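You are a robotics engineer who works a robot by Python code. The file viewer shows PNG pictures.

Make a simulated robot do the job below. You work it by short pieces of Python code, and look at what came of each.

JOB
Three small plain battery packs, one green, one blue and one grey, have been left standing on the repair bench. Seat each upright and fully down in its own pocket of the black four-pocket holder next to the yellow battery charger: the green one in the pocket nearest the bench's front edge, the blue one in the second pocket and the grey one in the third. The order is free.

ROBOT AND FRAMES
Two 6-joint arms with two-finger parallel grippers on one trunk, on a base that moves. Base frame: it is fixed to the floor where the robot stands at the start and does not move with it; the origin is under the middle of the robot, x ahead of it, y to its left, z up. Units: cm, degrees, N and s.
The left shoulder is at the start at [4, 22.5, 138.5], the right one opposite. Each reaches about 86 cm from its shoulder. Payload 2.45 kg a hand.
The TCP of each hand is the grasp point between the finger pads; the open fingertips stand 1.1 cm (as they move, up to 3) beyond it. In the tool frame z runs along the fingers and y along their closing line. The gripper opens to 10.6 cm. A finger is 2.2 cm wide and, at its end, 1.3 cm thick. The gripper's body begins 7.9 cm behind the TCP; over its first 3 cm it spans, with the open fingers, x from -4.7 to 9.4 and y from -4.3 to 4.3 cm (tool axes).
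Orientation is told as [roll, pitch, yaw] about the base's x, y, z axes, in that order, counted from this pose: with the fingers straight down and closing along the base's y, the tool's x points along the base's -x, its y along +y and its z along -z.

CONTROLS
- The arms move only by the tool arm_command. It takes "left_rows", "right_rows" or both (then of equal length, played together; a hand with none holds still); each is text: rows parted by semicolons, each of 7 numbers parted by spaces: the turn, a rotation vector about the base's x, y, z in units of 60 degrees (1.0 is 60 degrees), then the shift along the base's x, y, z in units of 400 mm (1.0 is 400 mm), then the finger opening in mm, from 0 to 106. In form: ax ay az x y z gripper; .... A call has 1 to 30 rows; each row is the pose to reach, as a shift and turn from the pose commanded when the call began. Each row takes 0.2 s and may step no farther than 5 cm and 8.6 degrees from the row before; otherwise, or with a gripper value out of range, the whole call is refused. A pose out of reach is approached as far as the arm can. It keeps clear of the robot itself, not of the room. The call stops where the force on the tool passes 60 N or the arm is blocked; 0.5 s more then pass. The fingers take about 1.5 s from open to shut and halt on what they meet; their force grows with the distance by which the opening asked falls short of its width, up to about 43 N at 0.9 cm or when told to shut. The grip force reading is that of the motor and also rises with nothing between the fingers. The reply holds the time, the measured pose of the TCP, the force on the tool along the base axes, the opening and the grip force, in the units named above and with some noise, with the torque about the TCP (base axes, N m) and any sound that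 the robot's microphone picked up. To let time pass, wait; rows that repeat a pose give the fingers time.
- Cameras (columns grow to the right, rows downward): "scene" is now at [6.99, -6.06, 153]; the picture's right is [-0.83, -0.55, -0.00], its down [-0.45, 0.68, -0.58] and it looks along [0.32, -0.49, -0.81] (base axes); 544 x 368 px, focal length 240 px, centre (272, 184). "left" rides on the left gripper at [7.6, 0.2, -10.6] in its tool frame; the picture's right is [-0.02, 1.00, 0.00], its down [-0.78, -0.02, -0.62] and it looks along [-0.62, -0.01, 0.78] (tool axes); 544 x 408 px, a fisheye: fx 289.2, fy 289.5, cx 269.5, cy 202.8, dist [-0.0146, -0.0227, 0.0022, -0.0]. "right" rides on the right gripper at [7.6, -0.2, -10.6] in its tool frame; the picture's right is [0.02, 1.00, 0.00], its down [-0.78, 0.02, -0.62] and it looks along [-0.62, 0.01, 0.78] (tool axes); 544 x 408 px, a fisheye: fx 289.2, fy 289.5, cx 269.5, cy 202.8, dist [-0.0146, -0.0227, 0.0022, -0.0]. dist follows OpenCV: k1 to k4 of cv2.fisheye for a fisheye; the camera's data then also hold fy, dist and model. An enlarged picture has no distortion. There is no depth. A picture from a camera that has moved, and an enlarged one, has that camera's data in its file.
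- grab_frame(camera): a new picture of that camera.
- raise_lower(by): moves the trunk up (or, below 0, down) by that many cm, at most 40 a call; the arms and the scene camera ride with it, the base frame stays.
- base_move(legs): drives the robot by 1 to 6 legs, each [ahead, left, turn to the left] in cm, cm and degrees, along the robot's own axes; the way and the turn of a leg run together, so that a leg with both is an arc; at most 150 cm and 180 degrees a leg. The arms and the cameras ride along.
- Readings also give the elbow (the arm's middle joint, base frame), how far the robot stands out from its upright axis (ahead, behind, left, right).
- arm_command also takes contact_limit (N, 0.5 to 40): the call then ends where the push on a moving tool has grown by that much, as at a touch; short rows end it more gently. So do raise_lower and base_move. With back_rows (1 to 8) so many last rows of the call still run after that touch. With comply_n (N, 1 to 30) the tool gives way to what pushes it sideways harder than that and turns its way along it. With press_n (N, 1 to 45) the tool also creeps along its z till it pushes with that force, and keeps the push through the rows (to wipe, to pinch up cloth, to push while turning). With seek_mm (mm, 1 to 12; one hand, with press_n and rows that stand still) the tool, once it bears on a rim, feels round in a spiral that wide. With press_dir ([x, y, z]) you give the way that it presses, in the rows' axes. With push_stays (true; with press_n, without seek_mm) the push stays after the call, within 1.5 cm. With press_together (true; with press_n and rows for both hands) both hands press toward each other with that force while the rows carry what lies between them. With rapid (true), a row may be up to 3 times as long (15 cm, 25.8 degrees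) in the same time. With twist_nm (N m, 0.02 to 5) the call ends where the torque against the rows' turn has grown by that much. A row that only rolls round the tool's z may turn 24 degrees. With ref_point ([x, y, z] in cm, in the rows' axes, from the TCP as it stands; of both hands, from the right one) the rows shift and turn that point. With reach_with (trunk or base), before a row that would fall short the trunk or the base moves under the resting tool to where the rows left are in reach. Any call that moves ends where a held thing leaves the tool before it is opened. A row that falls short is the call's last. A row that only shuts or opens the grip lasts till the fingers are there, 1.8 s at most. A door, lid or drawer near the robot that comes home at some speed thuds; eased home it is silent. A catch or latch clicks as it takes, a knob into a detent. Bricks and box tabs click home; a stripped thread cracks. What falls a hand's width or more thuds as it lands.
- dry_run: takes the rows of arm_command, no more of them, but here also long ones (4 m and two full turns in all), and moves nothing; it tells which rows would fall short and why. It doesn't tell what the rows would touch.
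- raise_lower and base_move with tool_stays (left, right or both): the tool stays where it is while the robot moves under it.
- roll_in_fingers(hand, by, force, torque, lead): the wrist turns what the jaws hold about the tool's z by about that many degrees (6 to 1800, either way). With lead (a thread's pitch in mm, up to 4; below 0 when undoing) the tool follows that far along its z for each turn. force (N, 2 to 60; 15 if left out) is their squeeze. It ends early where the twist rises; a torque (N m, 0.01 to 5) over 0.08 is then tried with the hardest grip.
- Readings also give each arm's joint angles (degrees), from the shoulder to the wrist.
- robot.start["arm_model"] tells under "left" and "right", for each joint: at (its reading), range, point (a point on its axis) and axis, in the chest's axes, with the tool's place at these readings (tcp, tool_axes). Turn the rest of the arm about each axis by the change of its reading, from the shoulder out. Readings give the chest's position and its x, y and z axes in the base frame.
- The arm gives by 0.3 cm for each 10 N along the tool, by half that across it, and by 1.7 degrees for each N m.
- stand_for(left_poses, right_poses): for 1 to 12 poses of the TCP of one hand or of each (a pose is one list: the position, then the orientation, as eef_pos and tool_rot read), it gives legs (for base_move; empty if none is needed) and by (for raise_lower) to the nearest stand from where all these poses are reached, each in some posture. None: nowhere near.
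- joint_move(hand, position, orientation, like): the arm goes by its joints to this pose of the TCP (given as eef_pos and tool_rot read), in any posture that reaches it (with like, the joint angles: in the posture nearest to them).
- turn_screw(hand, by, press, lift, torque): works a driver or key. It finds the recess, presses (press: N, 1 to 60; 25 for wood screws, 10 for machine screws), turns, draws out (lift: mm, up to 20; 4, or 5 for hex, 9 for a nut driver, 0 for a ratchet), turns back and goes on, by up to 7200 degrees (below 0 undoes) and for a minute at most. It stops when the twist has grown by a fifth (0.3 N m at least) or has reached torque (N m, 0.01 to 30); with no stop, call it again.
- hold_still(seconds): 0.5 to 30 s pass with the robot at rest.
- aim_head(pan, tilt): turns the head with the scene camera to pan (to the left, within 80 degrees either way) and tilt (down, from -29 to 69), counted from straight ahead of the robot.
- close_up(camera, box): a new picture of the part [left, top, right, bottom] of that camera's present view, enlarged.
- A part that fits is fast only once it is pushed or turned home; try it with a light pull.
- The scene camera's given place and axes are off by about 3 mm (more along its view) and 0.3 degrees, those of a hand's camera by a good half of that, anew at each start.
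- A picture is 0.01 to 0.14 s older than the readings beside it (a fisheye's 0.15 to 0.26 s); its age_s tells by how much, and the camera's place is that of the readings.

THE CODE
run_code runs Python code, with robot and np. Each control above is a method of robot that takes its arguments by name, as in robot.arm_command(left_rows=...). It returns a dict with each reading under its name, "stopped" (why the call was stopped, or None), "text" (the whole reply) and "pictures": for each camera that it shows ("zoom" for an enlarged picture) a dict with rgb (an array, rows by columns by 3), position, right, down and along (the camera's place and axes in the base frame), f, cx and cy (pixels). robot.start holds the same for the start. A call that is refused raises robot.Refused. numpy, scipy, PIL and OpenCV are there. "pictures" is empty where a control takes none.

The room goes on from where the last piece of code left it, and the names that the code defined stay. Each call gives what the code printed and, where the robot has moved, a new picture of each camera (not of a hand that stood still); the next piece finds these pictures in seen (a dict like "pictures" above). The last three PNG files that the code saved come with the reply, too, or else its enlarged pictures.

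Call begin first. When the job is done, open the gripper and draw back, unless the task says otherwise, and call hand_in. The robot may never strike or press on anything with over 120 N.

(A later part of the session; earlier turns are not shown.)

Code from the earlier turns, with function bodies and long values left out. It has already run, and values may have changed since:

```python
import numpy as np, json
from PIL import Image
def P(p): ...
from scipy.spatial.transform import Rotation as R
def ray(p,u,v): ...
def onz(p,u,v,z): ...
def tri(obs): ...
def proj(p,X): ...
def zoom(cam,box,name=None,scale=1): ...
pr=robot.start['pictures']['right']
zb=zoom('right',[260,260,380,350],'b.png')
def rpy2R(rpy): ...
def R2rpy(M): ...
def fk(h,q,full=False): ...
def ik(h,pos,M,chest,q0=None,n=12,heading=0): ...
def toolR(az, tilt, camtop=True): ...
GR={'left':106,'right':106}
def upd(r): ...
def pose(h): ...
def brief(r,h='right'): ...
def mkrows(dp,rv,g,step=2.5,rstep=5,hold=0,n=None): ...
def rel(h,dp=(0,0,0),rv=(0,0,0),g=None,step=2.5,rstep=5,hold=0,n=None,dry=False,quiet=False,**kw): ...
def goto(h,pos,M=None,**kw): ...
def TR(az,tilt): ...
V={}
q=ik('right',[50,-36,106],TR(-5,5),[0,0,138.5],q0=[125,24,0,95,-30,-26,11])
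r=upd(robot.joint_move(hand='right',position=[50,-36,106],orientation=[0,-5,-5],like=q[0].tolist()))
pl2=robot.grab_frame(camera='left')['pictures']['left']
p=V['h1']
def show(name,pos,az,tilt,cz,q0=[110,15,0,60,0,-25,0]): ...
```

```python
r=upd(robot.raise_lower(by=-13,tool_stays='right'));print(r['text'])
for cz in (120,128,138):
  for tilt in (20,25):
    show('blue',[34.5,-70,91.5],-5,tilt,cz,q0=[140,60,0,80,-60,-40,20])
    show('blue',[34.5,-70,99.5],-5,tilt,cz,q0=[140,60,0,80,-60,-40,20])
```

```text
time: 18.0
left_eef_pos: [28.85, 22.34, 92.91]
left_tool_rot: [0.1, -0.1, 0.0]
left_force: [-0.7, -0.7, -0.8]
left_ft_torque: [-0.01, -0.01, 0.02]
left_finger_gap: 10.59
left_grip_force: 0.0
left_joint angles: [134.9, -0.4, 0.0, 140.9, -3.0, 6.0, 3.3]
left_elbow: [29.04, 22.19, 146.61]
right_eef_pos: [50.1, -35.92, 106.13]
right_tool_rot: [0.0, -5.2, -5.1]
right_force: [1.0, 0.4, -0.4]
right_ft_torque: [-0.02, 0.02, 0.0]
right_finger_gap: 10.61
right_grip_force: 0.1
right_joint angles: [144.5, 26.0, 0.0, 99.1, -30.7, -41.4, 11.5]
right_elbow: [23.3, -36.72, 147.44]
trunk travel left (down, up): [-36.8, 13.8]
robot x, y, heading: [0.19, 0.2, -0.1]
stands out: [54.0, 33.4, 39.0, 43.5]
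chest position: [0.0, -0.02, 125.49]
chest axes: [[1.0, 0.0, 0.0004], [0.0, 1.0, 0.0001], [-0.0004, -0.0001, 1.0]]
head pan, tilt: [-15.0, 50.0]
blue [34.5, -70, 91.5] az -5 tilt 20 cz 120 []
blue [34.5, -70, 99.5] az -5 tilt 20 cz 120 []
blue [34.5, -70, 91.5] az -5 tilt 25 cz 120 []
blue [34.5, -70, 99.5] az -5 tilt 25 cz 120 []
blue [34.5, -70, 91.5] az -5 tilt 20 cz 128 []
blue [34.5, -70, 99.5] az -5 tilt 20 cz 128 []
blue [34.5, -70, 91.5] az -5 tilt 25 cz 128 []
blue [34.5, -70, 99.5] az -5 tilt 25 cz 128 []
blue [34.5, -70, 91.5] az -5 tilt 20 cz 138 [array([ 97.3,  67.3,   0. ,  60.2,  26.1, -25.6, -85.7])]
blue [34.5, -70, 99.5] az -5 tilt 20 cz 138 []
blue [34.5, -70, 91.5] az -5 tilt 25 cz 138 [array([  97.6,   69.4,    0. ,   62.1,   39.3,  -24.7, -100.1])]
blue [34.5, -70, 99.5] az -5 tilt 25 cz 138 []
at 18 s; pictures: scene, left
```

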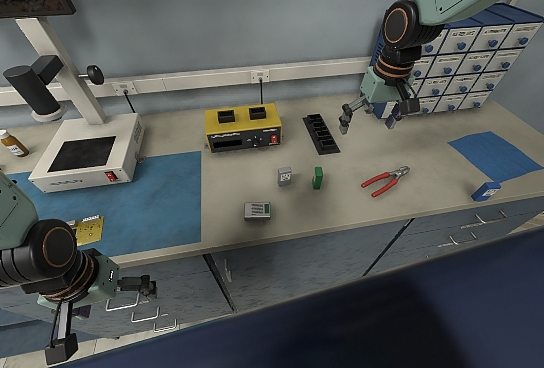

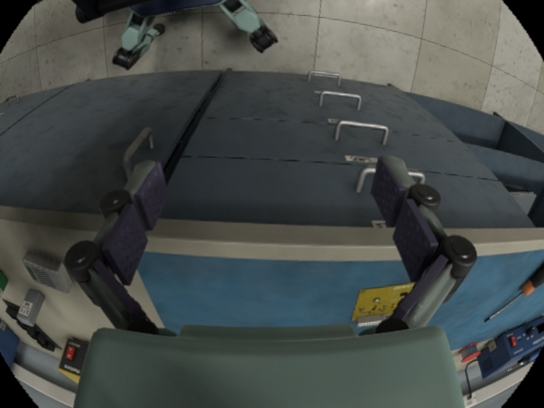

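```python
r=goto('right',[56,-36,102],TR(-4.3,5))
r=upd(robot.raise_lower(by=-11,tool_stays='right'));print(r['text'])
```

```text
t 19.2 stop None | pos [56.05, -35.95, 101.92] rot [0.2, -4.9, -4.1] F [0.4, -0.6, 1.4] T [-0.02, 0.01, -0.01] gap 10.61 gf 0.2 q [130.2, 19.9, 0.0, 82.7, -17.3, -42.2, 0.8]
   ! right joints allow a turn about the tool's z of: [170.0, -170.0]
time: 21.6
left_eef_pos: [28.73, 22.41, 82.08]
left_tool_rot: [0.1, -0.1, 0.0]
left_force: [-0.1, -0.3, -0.1]
left_ft_torque: [-0.01, 0.02, 0.01]
left_finger_gap: 10.59
left_grip_force: 0.2
left_joint angles: [134.8, -0.4, 0.0, 140.9, -2.7, 6.1, 3.0]
left_elbow: [29.11, 22.43, 135.08]
right_eef_pos: [56.04, -35.94, 101.93]
right_tool_rot: [0.2, -5.0, -4.1]
right_force: [-0.3, 0.4, 0.5]
right_ft_torque: [0.03, -0.01, -0.01]
right_finger_gap: 10.61
right_grip_force: 0.1
right_joint angles: [141.5, 19.3, 0.0, 80.7, -17.3, -55.3, 0.7]
right_elbow: [25.72, -33.28, 137.11]
trunk travel left (down, up): [-25.8, 24.8]
robot x, y, heading: [0.19, 0.2, -0.1]
stands out: [60.0, 33.4, 39.0, 43.5]
chest position: [-0.08, -0.02, 114.55]
chest axes: [[1.0, 0.0, 0.0002], [0.0, 1.0, 0.0001], [-0.0002, -0.0001, 1.0]]
head pan, tilt: [-15.0, 50.0]
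at 22 s; pictures: scene, right, left
```

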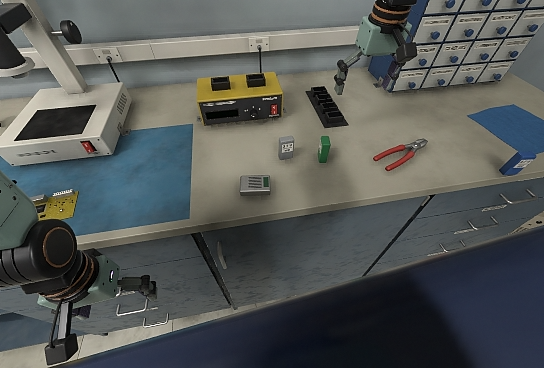

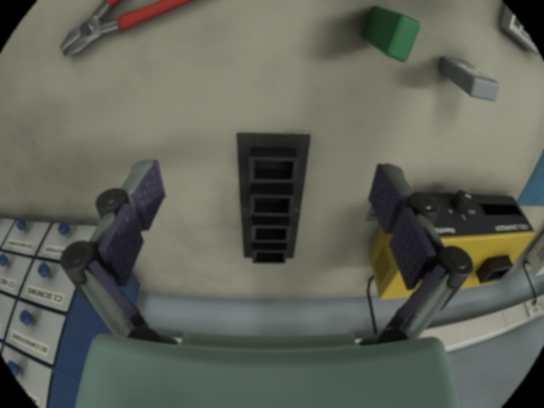

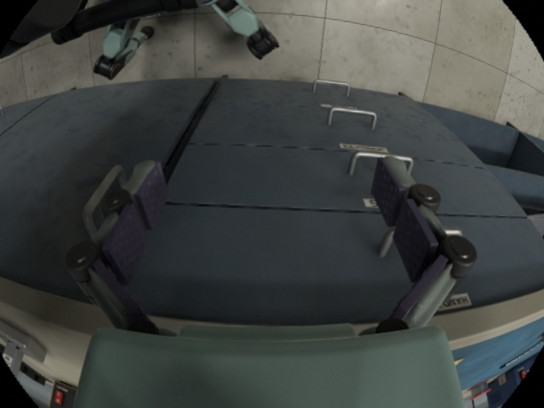

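```python
def avgpose(n=4):
    ps=[];Ms=[]
    for i in range(n):
        r=upd(robot.hold_still(seconds=0.5)); p,M=pose('right'); ps.append(p);Ms.append(M)
    return np.mean(ps,0), R.from_matrix(Ms).mean().as_matrix()
def enh(rgb,gam=0.6,scale=2):
    a=rgb.astype(float)/255; a=a/np.percentile(a,99.5); a=np.clip(a,0,1)**gam
    im=Image.fromarray((a*255).astype(np.uint8)); return im.resize((im.width*scale,im.height*scale),Image.LANCZOS)
def look(key,X,half,cam='right',n=4,name=None,gam=0.6):
    p=robot.grab_frame(camera=cam)['pictures'][cam]
    u,v=proj(p,X); H,W=p['rgb'].shape[:2]
    hv=half if cam!='scene' else half*H/W
    u=np.clip(u,half,W-half);v=np.clip(v,hv,H-hv)
    zs=[zoom(cam,[u-half,v-hv,u+half,v+hv]) for i in range(n)]
    z=dict(zs[0])
    for k in ('position','right','down','along'): z[k]=np.mean([a[k] for a in zs],0)
    z['rgb']=np.mean([a['rgb'] for a in zs],0).astype(np.uint8)
    z['spread']=np.std([a['along'] for a in zs],0)
    z['cam']=cam
    V[key]=z
    if name: enh(z['rgb'],gam).save(name)
    return z
robot.hold_still(seconds=0.5)
z=look('hA',[71,-36.8,87],75,name='a.png');print(z['spread'],z['position'])
r=goto('right',[67,-36.5,99],TR(-4.3,15),hold=2)
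z=look('hB',[70,-36.8,87],105,name='b.png');print(z['spread'],z['position'])
r=goto('right',[75.3,-37,97],TR(-4.3,30),hold=2)
z=look('hC',[73,-36.8,87],100,name='c.png');print(z['spread'],z['position'])
```

```text
[0. 0. 0.] [ 47.49 -35.59 111.78]
t 24.0 stop None | pos [66.82, -36.43, 98.81] rot [-0.3, -14.7, -4.2] F [0.0, 0.0, 0.3] T [-0.03, -0.04, -0.03] gap 10.61 gf 0.0 q [123.9, 15.0, 0.0, 56.6, -7.9, -52.0, -5.3]
   ! right joints allow a turn about the tool's z of: [170.0, -160.0]
[0. 0. 0.] [ 56.67 -35.89 107.08]
t 26.1 stop None | pos [75.55, -37.1, 97.15] rot [-0.1, -29.9, -4.4] F [-0.3, 0.4, -0.3] T [-0.01, 0.0, -0.02] gap 10.61 gf 0.2 q [110.8, 13.6, 0.0, 38.6, -0.1, -42.1, -9.6]
   ! right joints allow a turn about the tool's z of: [180.0, -160.0]
[0. 0. 0.] [ 63.51 -36.39 102.54]
at 26 s; pictures: scene, right, a.png, b.png, c.png
```

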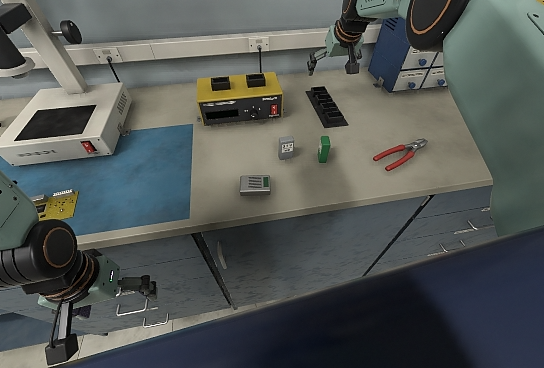

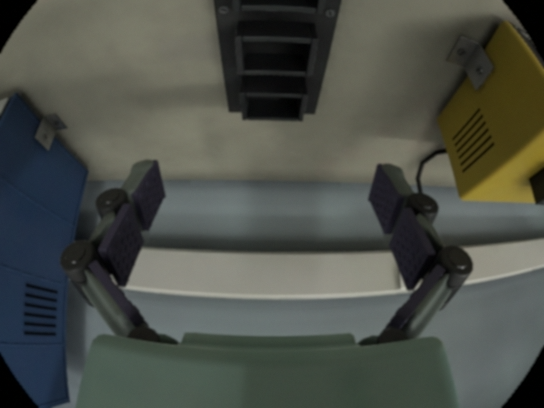

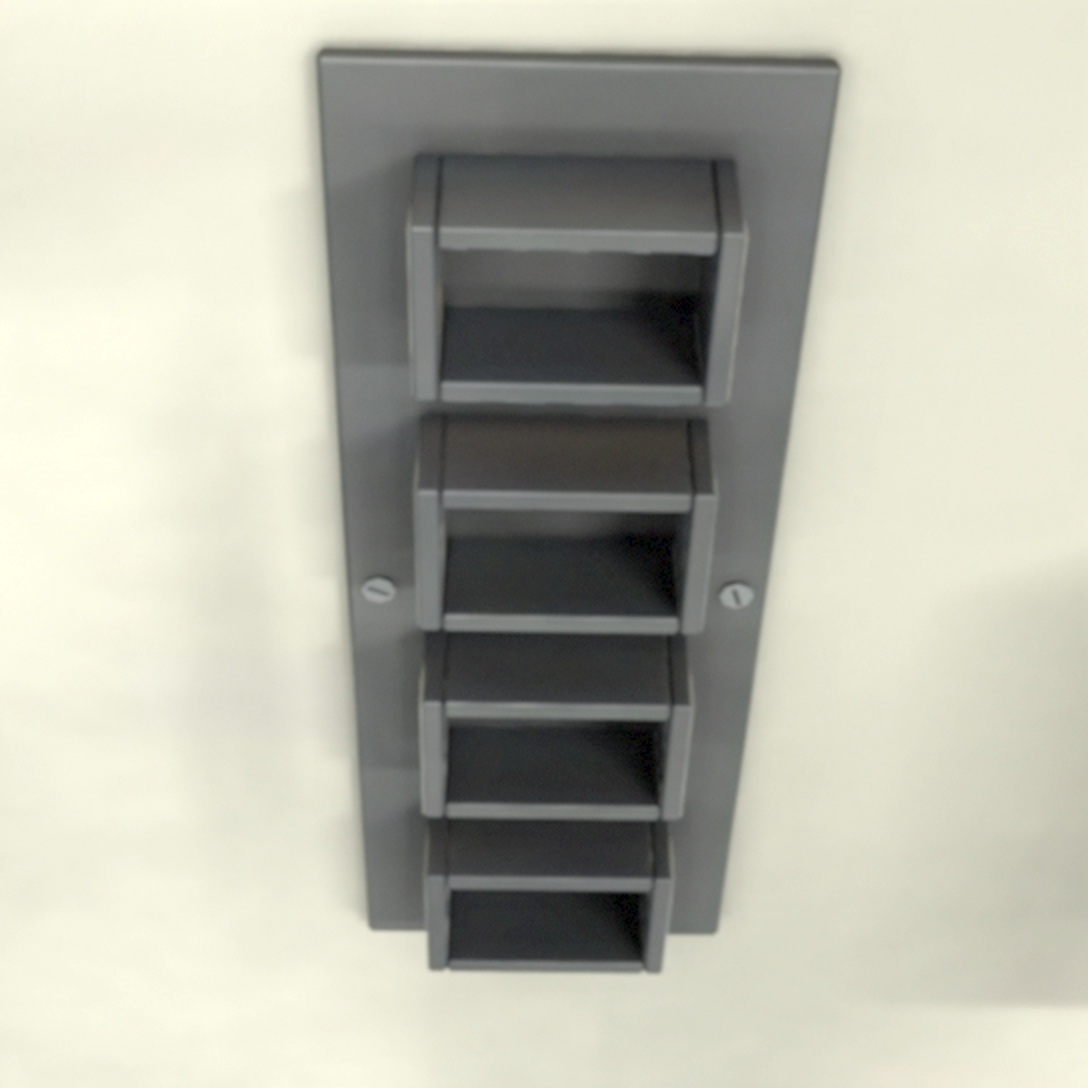

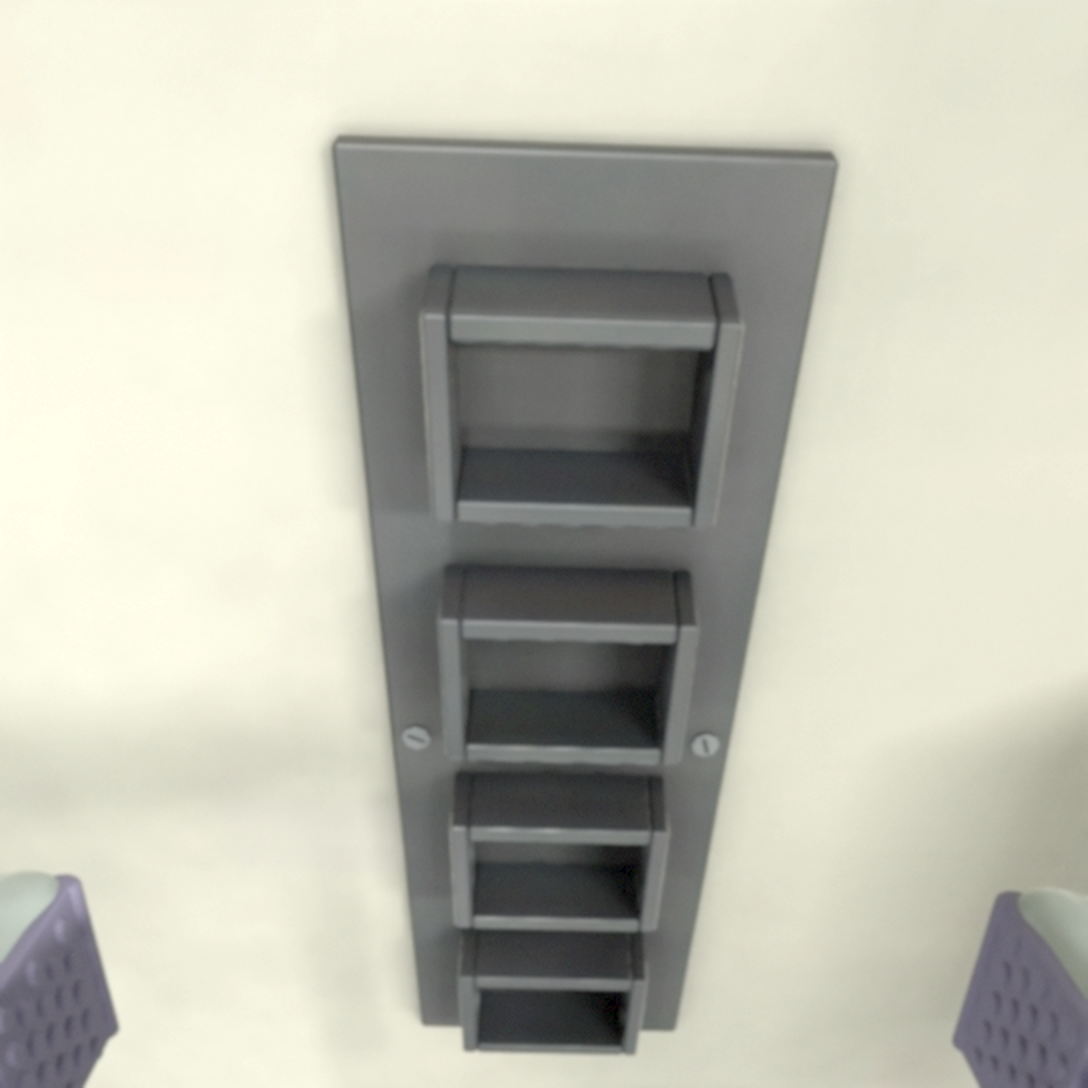

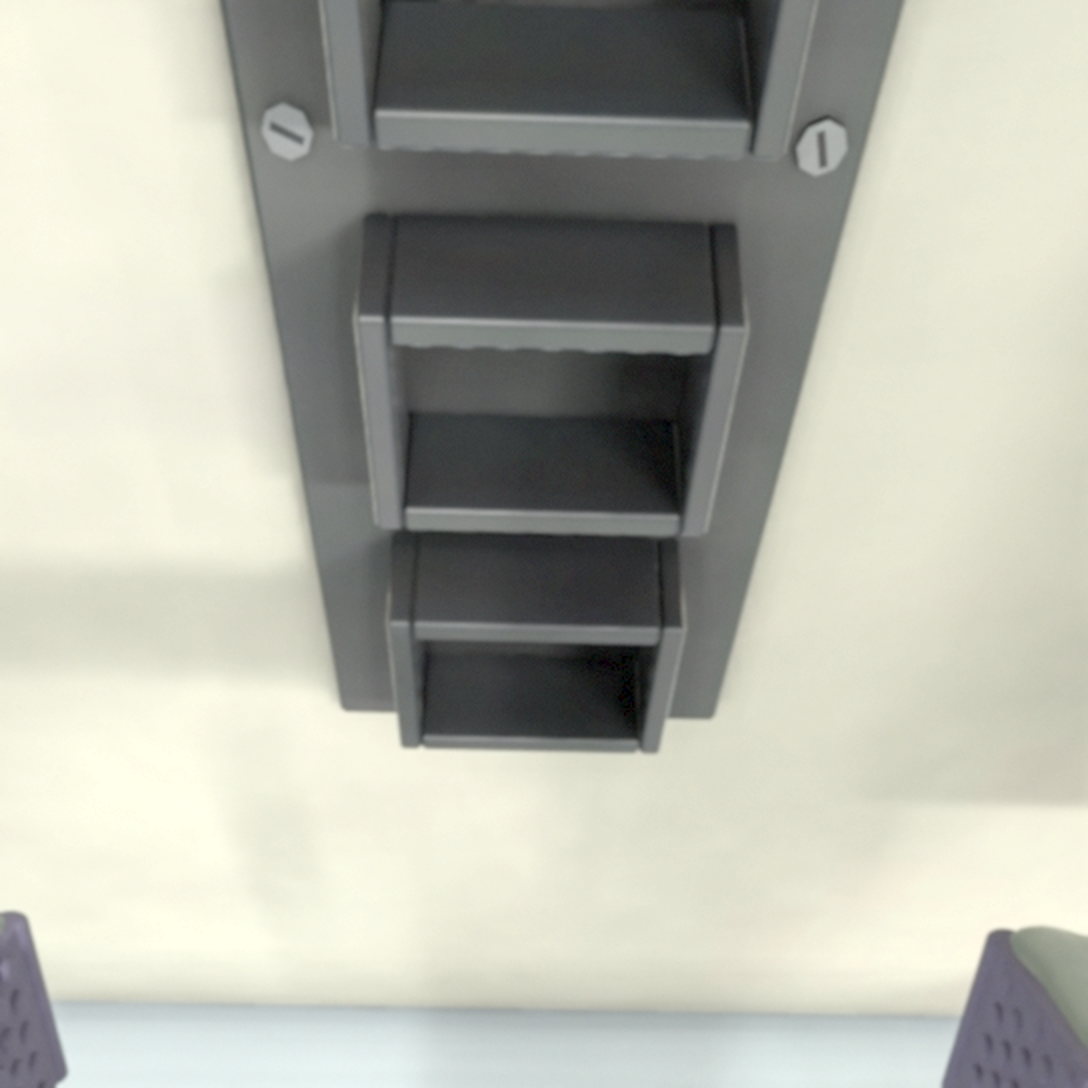

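```python
def T2(**kw):
    return tri([(V[k],u/2-0.25,v/2-0.25) for k,(u,v) in kw.items()])
pts={}
pts['sL']=T2(h1=(337,631),hA=(378,590),hB=(416,738),hC=(287,132))
pts['sR']=T2(h1=(700,634),hA=(736,596),hB=(706,745),hC=(822,147))
pts['3foL']=T2(h1=(404,745),hA=(443,702),hB=(470,827),hC=(389,319))
pts['3foR']=T2(h1=(634,746),hA=(670,705),hB=(651,830),hC=(718,324))
pts['3fiL']=T2(hA=(444,717),hB=(470,840),hC=(391,346))
pts['3fiR']=T2(hA=(668,719),hB=(650,843),hC=(713,354))
pts['3biL']=T2(h1=(407,847),hA=(446,803),hB=(473,916),hC=(405,510))
pts['3biR']=T2(h1=(623,848),hA=(660,806),hB=(641,919),hC=(680,514))
pts['3boL']=T2(hA=(446,816),hB=(473,926),hC=(405,528))
pts['3boR']=T2(hA=(660,819),hB=(640,930),hC=(678,534))
pts['plateFL']=T2(h1=(283,126),hA=(319,55),hB=(335,143))
pts['plateFR']=T2(h1=(792,131),hA=(839,69),hB=(836,160))
pts['plateBL']=T2(h1=(324,976),hA=(368,930),hB=(422,1025),hC=(342,710))
pts['plateBR']=T2(h1=(688,978),hA=(718,935),hB=(676,1031),hC=(714,718))
pts['1foL']=T2(h1=(399,292),hA=(437,228),hB=(449,314))
pts['1foR']=T2(h1=(674,294),hA=(720,233),hB=(719,320))
pts['1biL']=T2(h1=(402,436),hA=(440,382),hB=(456,501))
pts['1biR']=T2(h1=(661,438),hA=(703,386),hB=(693,508))
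for k,(x,e) in pts.items(): print(k,x,np.round(e,3))
r=goto('right',[62,-30,101],TR(0,18))
r=goto('right',[50,-18,101],TR(8,15),step=1.5,hold=2)
z=look('gA',[54,-17.3,89],60,name='a.png',gam=0.8)
```

```text
sL [ 72.544 -39.944  86.243] [0.113 0.081 0.04  0.038]
sR [ 72.843 -33.513  86.473] [0.146 0.048 0.031 0.097]
3foL [ 73.732 -38.799  87.928] [0.124 0.074 0.073 0.044]
3foR [ 73.708 -34.775  88.241] [0.14  0.049 0.046 0.116]
3fiL [ 73.824 -38.74   88.256] [0.033 0.054 0.026]
3fiR [ 74.056 -34.763  88.306] [0.046 0.066 0.077]
3biL [ 76.74  -39.032  87.776] [0.104 0.075 0.075 0.04 ]
3biR [ 76.525 -35.006  88.225] [0.166 0.048 0.083 0.096]
3boL [ 76.669 -38.971  88.182] [0.033 0.074 0.041]
3boR [ 76.882 -34.965  88.264] [0.029 0.068 0.047]
plateFL [ 61.912 -39.632  86.056] [0.096 0.07  0.058]
plateFR [ 62.457 -32.159  86.159] [0.092 0.077 0.035]
plateBL [ 83.825 -41.48   85.496] [0.095 0.093 0.096 0.035]
plateBR [ 82.948 -33.811  86.599] [0.15  0.059 0.048 0.118]
1foL [ 63.503 -37.991  88.164] [0.112 0.092 0.063]
1foR [ 63.717 -34.002  88.292] [0.119 0.086 0.058]
1biL [ 66.297 -38.203  88.166] [0.1   0.083 0.048]
1biR [ 66.56  -34.235  88.216] [0.104 0.069 0.049]
t 28.9 stop None | pos [61.88, -30.15, 101.14] rot [0.6, -18.2, -0.1] F [-0.2, -0.4, -0.7] T [0.0, 0.01, 0.01] gap 10.61 gf 0.1 q [139.0, 11.3, 0.0, 82.1, -8.6, -38.5, -2.9]
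   ! right joints allow a turn about the tool's z of: [170.0, -170.0]
t 31.9 stop None | pos [50.23, -18.06, 100.94] rot [-0.2, -15.1, 7.7] F [0.5, -0.5, -0.2] T [-0.03, 0.0, -0.02] gap 10.61 gf 0.0 q [155.0, -9.3, 0.0, 110.7, 18.0, -29.9, -17.2]
   ! right joints allow a turn about the tool's z of: [190.0, -150.0]
at 32 s; pictures: scene, right, a.png
```

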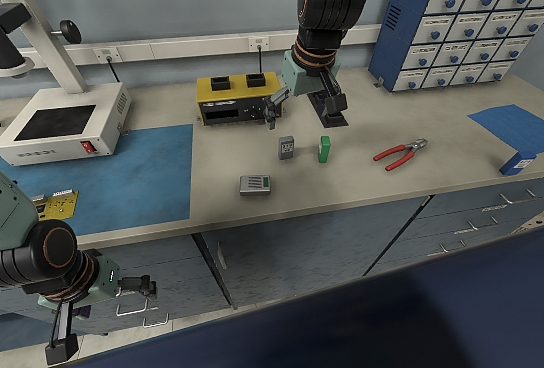

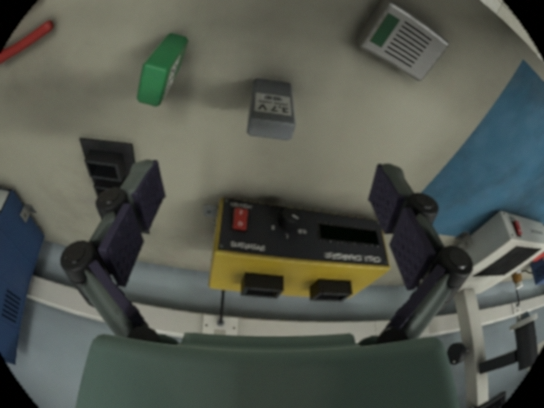

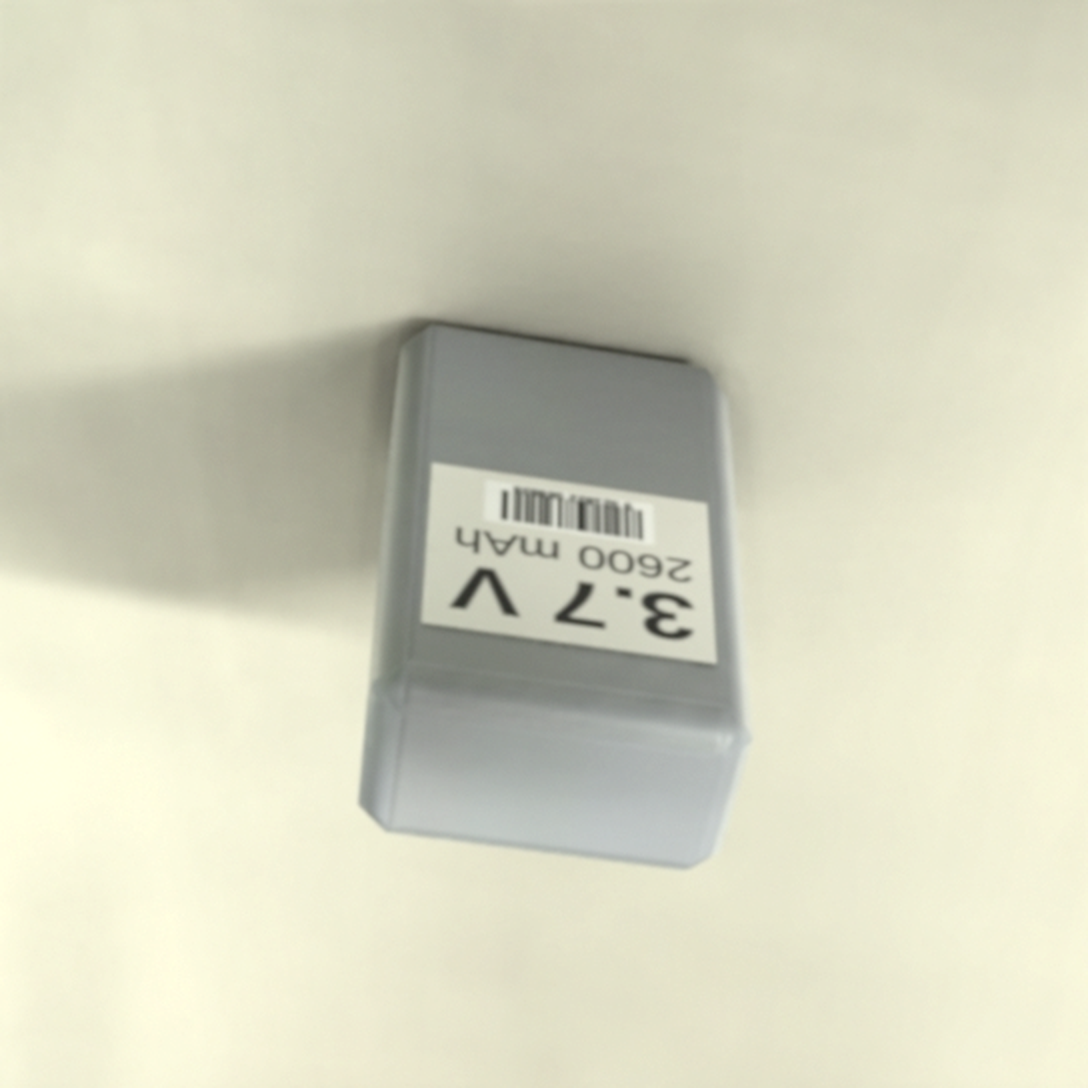

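```python
V['zb']=zb
L=[T2(gA=(432,463),g1=(543,697),zb=(720,584)),T2(gA=(707,502),g1=(681,688),zb=(870,584)),T2(gA=(717,662),g1=(758,738),zb=(910,722)),T2(gA=(421,622),g1=(605,747),zb=(750,720))]
for x,e in L: print(x,np.round(e,3))
def O(k,u,v,z): return onz(V[k],u/2-.25,v/2-.25,z)
a=O('gA',421,622,91.1);b=O('gA',717,662,91.1);print(a,b,np.degrees(np.arctan2(-(b-a)[0],(b-a)[1])),np.linalg.norm(b-a))
a=O('gA',430,324,85.8);b=O('gA',692,362,85.8);print(a,b,np.degrees(np.arctan2(-(b-a)[0],(b-a)[1])),np.linalg.norm(b-a))
a=O('gA',390,831,91.9);b=O('gA',690,868,91.9);print(a,b,np.degrees(np.arctan2(-(b-a)[0],(b-a)[1])),np.linalg.norm(b-a))
print(T2(gA=(390,831),g1=(580,858)),T2(gA=(690,868),g1=(730,849)))
print(T2(gA=(405,698),g1=(618,778)),T2(gA=(725,740),g1=(778,766)))
print(T2(gA=(430,324),g1=(485,656)),T2(gA=(692,362),g1=(615,647)))
```

```text
[ 52.679 -18.745  88.743] [0.074 0.068 0.031]
[ 52.699 -15.926  88.697] [0.073 0.071 0.026]
[ 52.703 -15.916  91.304] [0.084 0.069 0.043]
[ 52.711 -18.755  91.286] [0.097 0.083 0.051]
[ 52.947 -18.698  91.1  ] [ 52.939 -15.827  91.1  ] 0.16821914380383304 2.871228576630555
[ 52.933 -18.815  85.8  ] [ 52.907 -15.906  85.8  ] 0.5043974375121951 2.9087833971394645
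[ 54.837 -18.766  91.9  ] [ 54.826 -15.721  91.9  ] 0.2179425492385714 3.0448271628195633
(array([ 54.619, -18.799,  92.041]), [0.07935103267188703, 0.07935103267185284]) (array([ 54.725, -15.763,  91.878]), [0.09730439879478821, 0.0973043987948002])
(array([ 52.931, -18.823,  92.166]), [0.08086416339927993, 0.08086416339928282]) (array([ 52.973, -15.803,  92.055]), [0.11006136538875495, 0.11006136538874003])
(array([ 52.667, -18.835,  86.219]), [0.03283110613019641, 0.032831106130230055]) (array([ 52.707, -15.962,  86.101]), [0.032611519734457355, 0.03261151973446244])
at 32 s; pictures: none, as the robot has not moved
```

```python
r=rel('right',g=35,hold=8)
z=zoom('right',[190,100,350,260]);V['f35']=z;enh(z['rgb'],0.8).save('a.png');V['f35pose']=pose('right')
z=look('fs',pose('right')[0]+[0,0,-2],45,cam='scene',name='b.png',gam=0.8)
```

```text
t 35.0 stop None | pos [50.19, -17.82, 100.93] rot [-0.2, -15.1, 7.8] F [-0.4, -0.5, -1.1] T [0.0, 0.0, -0.02] gap 3.51 gf 0.2 q [154.8, -9.3, 0.0, 110.7, 18.1, -29.8, -17.3]
   ! right joints allow a turn about the tool's z of: [190.0, -150.0]
at 35 s; pictures: scene, right, a.png, b.png
```

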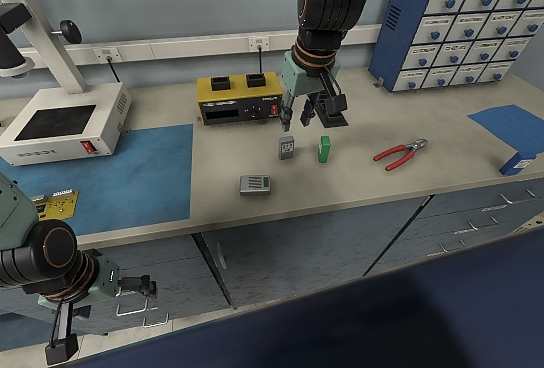

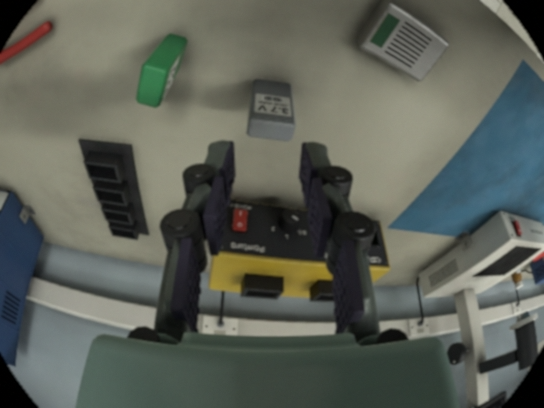

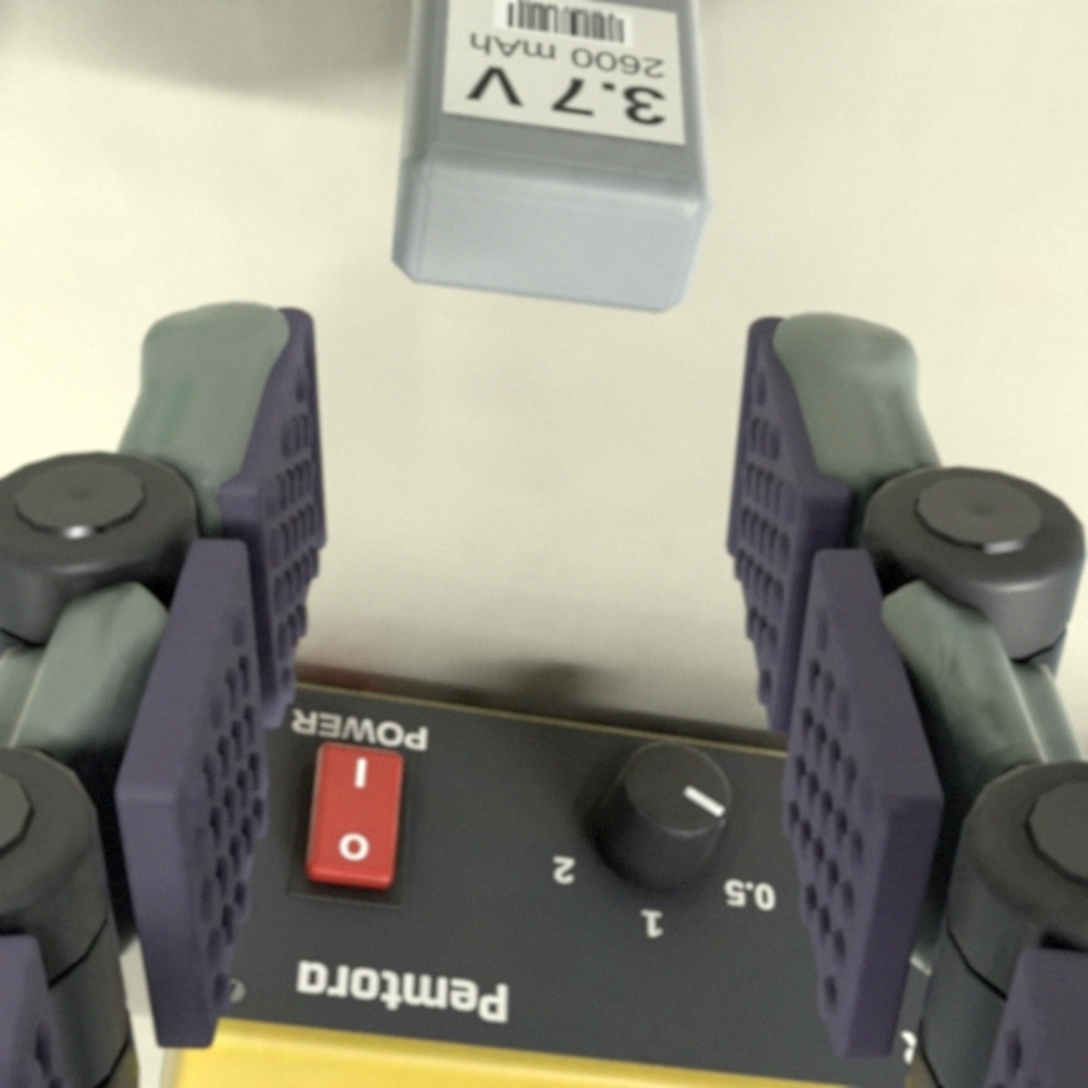

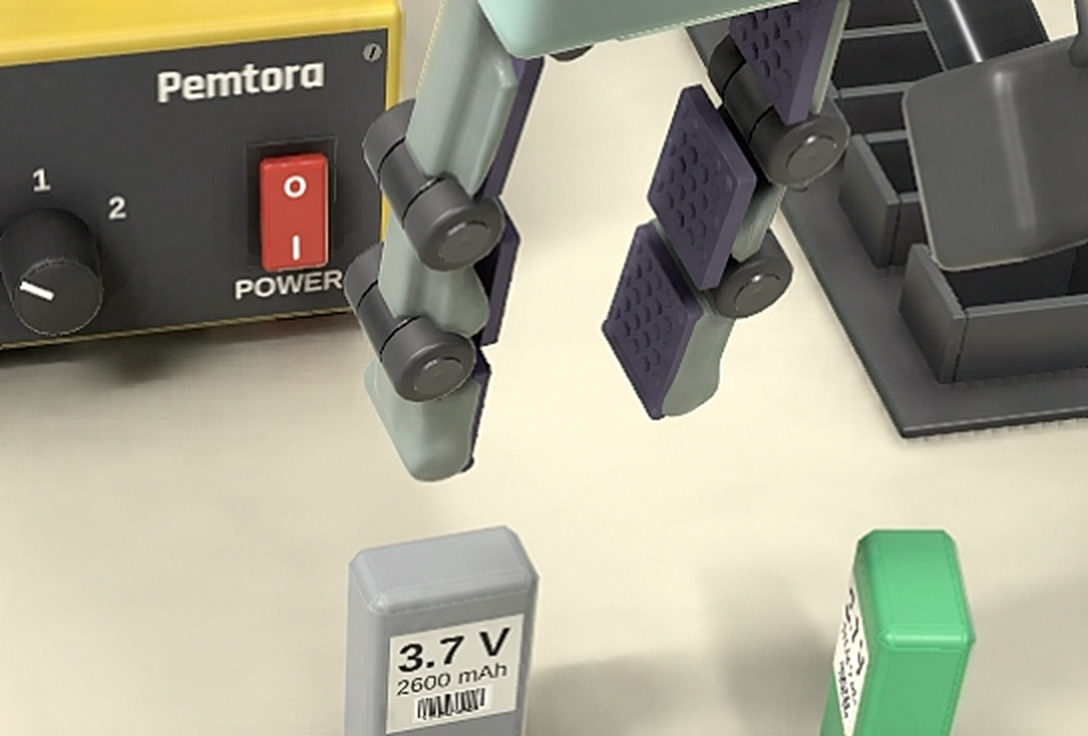

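```python
p0,M0=V['f35pose']
def totool(X,pm): return pm[1].T@(X-pm[0])
for a,b in [((312,312),(752,320)),((326,540),(728,550)),((262,482),(803,490)),((290,722),(765,730))]:
    o,d1=ray(V['f35'],a[0]/2,a[1]/2);o,d2=ray(V['f35'],b[0]/2,b[1]/2)
    o=totool(o,(p0,M0));d1=M0.T@d1;d2=M0.T@d2
    d1/=d1[2];d2/=d2[2]; s=3.51/(d2[1]-d1[1])
    print(o+s*d1,o+s*d2)
for a,b in [((312,312),(655,418)),((326,540),(602,328)),((262,482),(700,310))]:
    x,e=T2(f35=a,fs=b);print(totool(x,(p0,M0)),e)
```

```text
[ 1.195 -1.867  2.573] [1.195 1.643 2.573]
[-0.978 -1.873  2.59 ] [-1.012  1.637  2.59 ]
[ 1.558 -1.858 -0.599] [ 1.567  1.652 -0.599]
[-0.69  -1.857 -0.29 ] [-0.697  1.653 -0.29 ]
[ 1.112 -1.957  2.986] [0.11157107153126658, 0.11157107153123874]
[-1.075 -1.933  2.968] [0.1239015091952133, 0.12390150919522334]
[ 1.384 -1.948 -0.142] [0.0895472493292469, 0.08954724932924948]
at 35 s; pictures: none, as the robot has not moved
```

```python
for cz in (106,110,114.5):
  for tilt in (25,28):
    show('grey',[53.2,-17.25,91.8],0.3,tilt,cz,q0=[145,-9,0,110,40,-15,-40])
    show('grey up',[53.2,-17.25,97],0.3,tilt,cz,q0=[145,-9,0,110,40,-15,-40])
    show('p3',[74.6,-36.8,92.1],-4.3,tilt,cz);show('p3 up',[74.6,-36.8,96],-4.3,tilt,cz)
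```

```text
grey [53.2, -17.25, 91.8] az 0.3 tilt 25 cz 106 [array([153.3, -12.9,   0. , 112.1,  28. , -17.4, -17. ])]
grey up [53.2, -17.25, 97] az 0.3 tilt 25 cz 106 [array([159.3, -12.2,   0. , 109.8,  20.5, -25.2, -10.2])]
p3 [74.6, -36.8, 92.1] az -4.3 tilt 25 cz 106 [array([111.5,  12.9,   0. ,  32. ,  -1.2, -54.2,  -8.3])]
p3 up [74.6, -36.8, 96] az -4.3 tilt 25 cz 106 [array([112.4,  12.7,   0. ,  26.8,  -1.4, -60.4,  -8.1])]
grey [53.2, -17.25, 91.8] az 0.3 tilt 28 cz 106 [array([154. , -13.6,   0. , 114.6,  37.5, -13.3, -26. ])]
grey up [53.2, -17.25, 97] az 0.3 tilt 28 cz 106 [array([160.3, -12.9,   0. , 112.3,  25.2, -21. , -14.3])]
p3 [74.6, -36.8, 92.1] az -4.3 tilt 28 cz 106 [array([115.4,  13.4,   0. ,  40.5,  -1.9, -46.6,  -8.3])]
p3 up [74.6, -36.8, 96] az -4.3 tilt 28 cz 106 [array([117.4,  13.2,   0. ,  37.1,  -2.3, -51.8,  -7.9])]
grey [53.2, -17.25, 91.8] az 0.3 tilt 25 cz 110 [array([148.1, -13.1,   0. , 112.9,  37.8, -11.8, -26.4])]
grey up [53.2, -17.25, 97] az 0.3 tilt 25 cz 110 [array([154.8, -12.7,   0. , 111.7,  25.9, -19.1, -15. ])]
p3 [74.6, -36.8, 92.1] az -4.3 tilt 25 cz 110 [array([108.9,  13. ,   0. ,  34.2,  -0.5, -49.5,  -8.7])]
p3 up [74.6, -36.8, 96] az -4.3 tilt 25 cz 110 [array([111.4,  12.9,   0. ,  32.1,  -1.2, -54.1,  -8.3])]
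grey [53.2, -17.25, 91.8] az 0.3 tilt 28 cz 110 [array([148.5, -13.8,   0. , 115.3,  57.7,  -8.4, -45.7])]
grey up [53.2, -17.25, 97] az 0.3 tilt 28 cz 110 [array([155.6, -13.5,   0. , 114.2,  33.8, -15. , -22.4])]
p3 [74.6, -36.8, 92.1] az -4.3 tilt 28 cz 110 [array([112.3,  13.5,   0. ,  41.9,  -1. , -42.2,  -8.9])]
p3 up [74.6, -36.8, 96] az -4.3 tilt 28 cz 110 [array([115.3,  13.4,   0. ,  40.5,  -1.9, -46.5,  -8.3])]
grey [53.2, -17.25, 91.8] az 0.3 tilt 25 cz 114.5 [array([141.5, -13. ,   0. , 112.7,  61.9,  -6.7, -50.3])]
grey up [53.2, -17.25, 97] az 0.3 tilt 25 cz 114.5 [array([149. , -13.1,   0. , 112.9,  35.6, -12.8, -24.3])]
p3 [74.6, -36.8, 92.1] az -4.3 tilt 25 cz 114.5 [array([104.5,  13. ,   0. ,  33.9,   0.8, -45.6,  -9.5])]
p3 up [74.6, -36.8, 96] az -4.3 tilt 25 cz 114.5 [array([108.4,  13.1,   0. ,  34.3,  -0.4, -48.9,  -8.8])]
grey [53.2, -17.25, 91.8] az 0.3 tilt 28 cz 114.5 [array([141.8, -13.7,   0. , 114.9, 107.6,  -5.9, -95.4])]
grey up [53.2, -17.25, 97] az 0.3 tilt 28 cz 114.5 [array([149.5, -13.8,   0. , 115.2,  52.9,  -9.2, -41. ])]
p3 [74.6, -36.8, 92.1] az -4.3 tilt 28 cz 114.5 [array([107.8,  13.5,   0. ,  41.4,   0.6, -38.3,  -9.9])]
p3 up [74.6, -36.8, 96] az -4.3 tilt 28 cz 114.5 [array([111.8,  13.5,   0. ,  41.9,  -0.8, -41.6,  -9. ])]
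at 35 s; pictures: none, as the robot has not moved
```

```python
def settle(s=1.0): return upd(robot.hold_still(seconds=s))
def err(pos,M,h='right'):
    p,M0=pose(h); return np.array(pos)-p, np.degrees(R.from_matrix(M@M0.T).as_rotvec())
def fine(pos,M,h='right',it=2,tol=0.04,**kw):
    for i in range(it):
        r=goto(h,pos,M,quiet=True,hold=2,**kw)
        if r['stopped']: brief(r,h); return r
        r=settle(0.8); e,w=err(pos,M,h)
        if np.abs(e).max()<tol*1.5 and np.abs(w).max()<0.25: break
    brief(r,h); print('   err',e,w); return r
r=upd(robot.raise_lower(by=-5.5,tool_stays='right'));brief(r);print(r['chest position'])
Mg=TR(0.3,25); G=np.array([53.3,-17.25,91.85])
GR['right']=62
r=fine(G-5.5*Mg[:,2],Mg,step=1,rstep=2)
z=look('gB',[53.8,-17.3,89.5],80,name='a.png',gam=0.8)
```

```text
t 36.7 stop None | pos [50.13, -17.94, 101.1] rot [-0.2, -15.1, 7.7] F [0.2, -1.3, -1.1] T [0.03, 0.0, -0.01] gap 3.51 gf 0.0 q [160.5, -8.7, 0.0, 107.7, 14.6, -38.2, -14.0]
[0.01, -0.1, 109.16]
t 41.1 stop None | pos [51.01, -17.24, 96.72] rot [0.1, -25.4, 0.1] F [0.5, -0.2, -0.4] T [-0.03, 0.01, 0.0] gap 6.16 gf 0.1 q [158.6, -14.7, 0.0, 116.7, 33.3, -18.5, -21.2]
   err [-0.034 -0.022  0.115] [-0.092  0.4    0.157]
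at 41 s; pictures: scene, right, left, a.png
```

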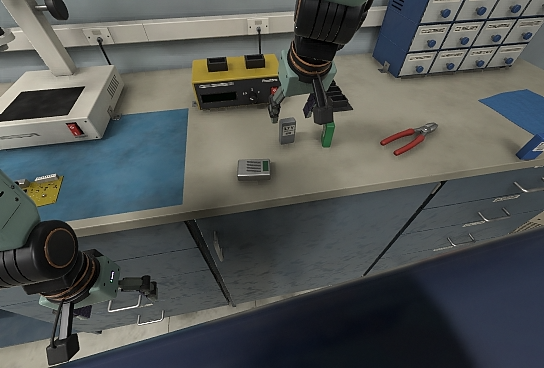

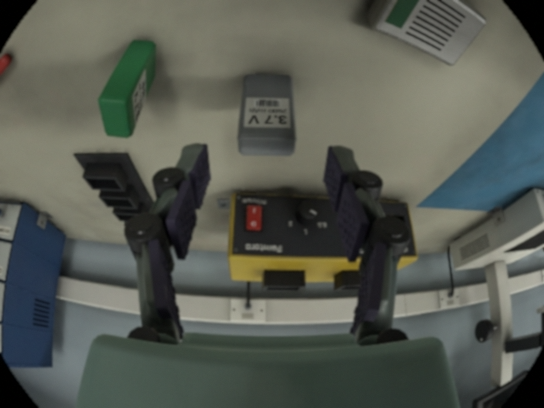

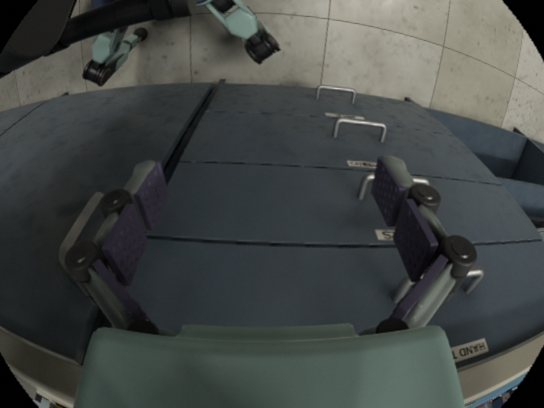

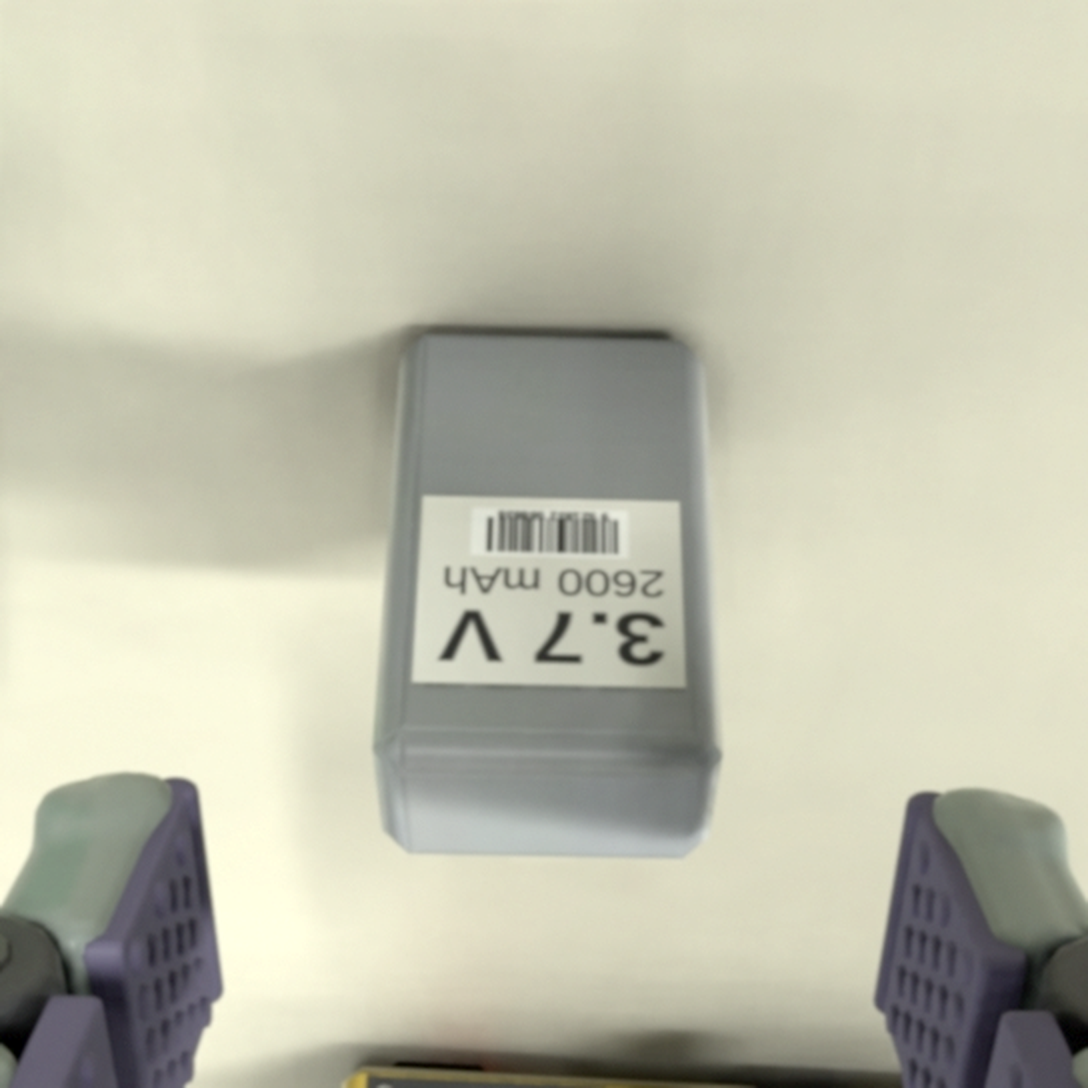

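```python
L=[T2(gB=(423,495),gA=(432,463),zb=(720,584)),T2(gB=(680,501),gA=(707,502),zb=(870,584)),T2(gB=(686,688),gA=(717,662),zb=(910,722)),T2(gB=(412,682),gA=(421,622),zb=(750,720))]
for x,e in L: print(x,np.round(e,3))
a=O('gB',412,682,91.25);b=O('gB',686,688,91.25);print(a,b,np.degrees(np.arctan2(-(b-a)[0],(b-a)[1])),np.linalg.norm(b-a))
print(O('gB',410,853,92.05),O('gB',686,857,92.05))
r=goto('right',G,Mg,step=0.7,contact_limit=4)
r=settle(1);brief(r)
z=look('gC',[53.8,-17.3,89.3],95,name='a.png',gam=0.8)
z=look('gCs',[53.8,-17.3,90],40,cam='scene',name='b.png',gam=0.8)
```

```text
[ 52.805 -18.721  88.669] [0.006 0.021 0.015]
[ 52.824 -15.882  88.634] [0.011 0.025 0.021]
[ 52.892 -15.866  91.209] [0.034 0.032 0.021]
[ 52.919 -18.724  91.184] [0.035 0.034 0.019]
[ 52.895 -18.727  91.25 ] [ 52.896 -15.872  91.25 ] -0.024580834950677585 2.854798009227229
[ 54.793 -18.823  92.05 ] [ 54.764 -15.726  92.05 ]
t 43.7 stop None | pos [53.17, -17.08, 91.95] rot [0.2, -24.8, 0.5] F [-0.3, -0.1, -0.7] T [0.0, 0.02, -0.01] gap 6.16 gf 0.2 q [149.1, -13.1, 0.0, 112.4, 35.0, -13.5, -23.8]
   ! right joints allow a turn about the tool's z of: [190.0, -150.0]
t 44.7 stop None | pos [53.16, -17.07, 91.95] rot [0.1, -24.9, 0.5] F [-0.4, -1.4, -0.9] T [-0.03, -0.02, -0.01] gap 6.16 gf 0.2 q [149.1, -13.1, 0.0, 112.4, 35.1, -13.5, -23.9]
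at 45 s; pictures: scene, right, a.png, b.png
```

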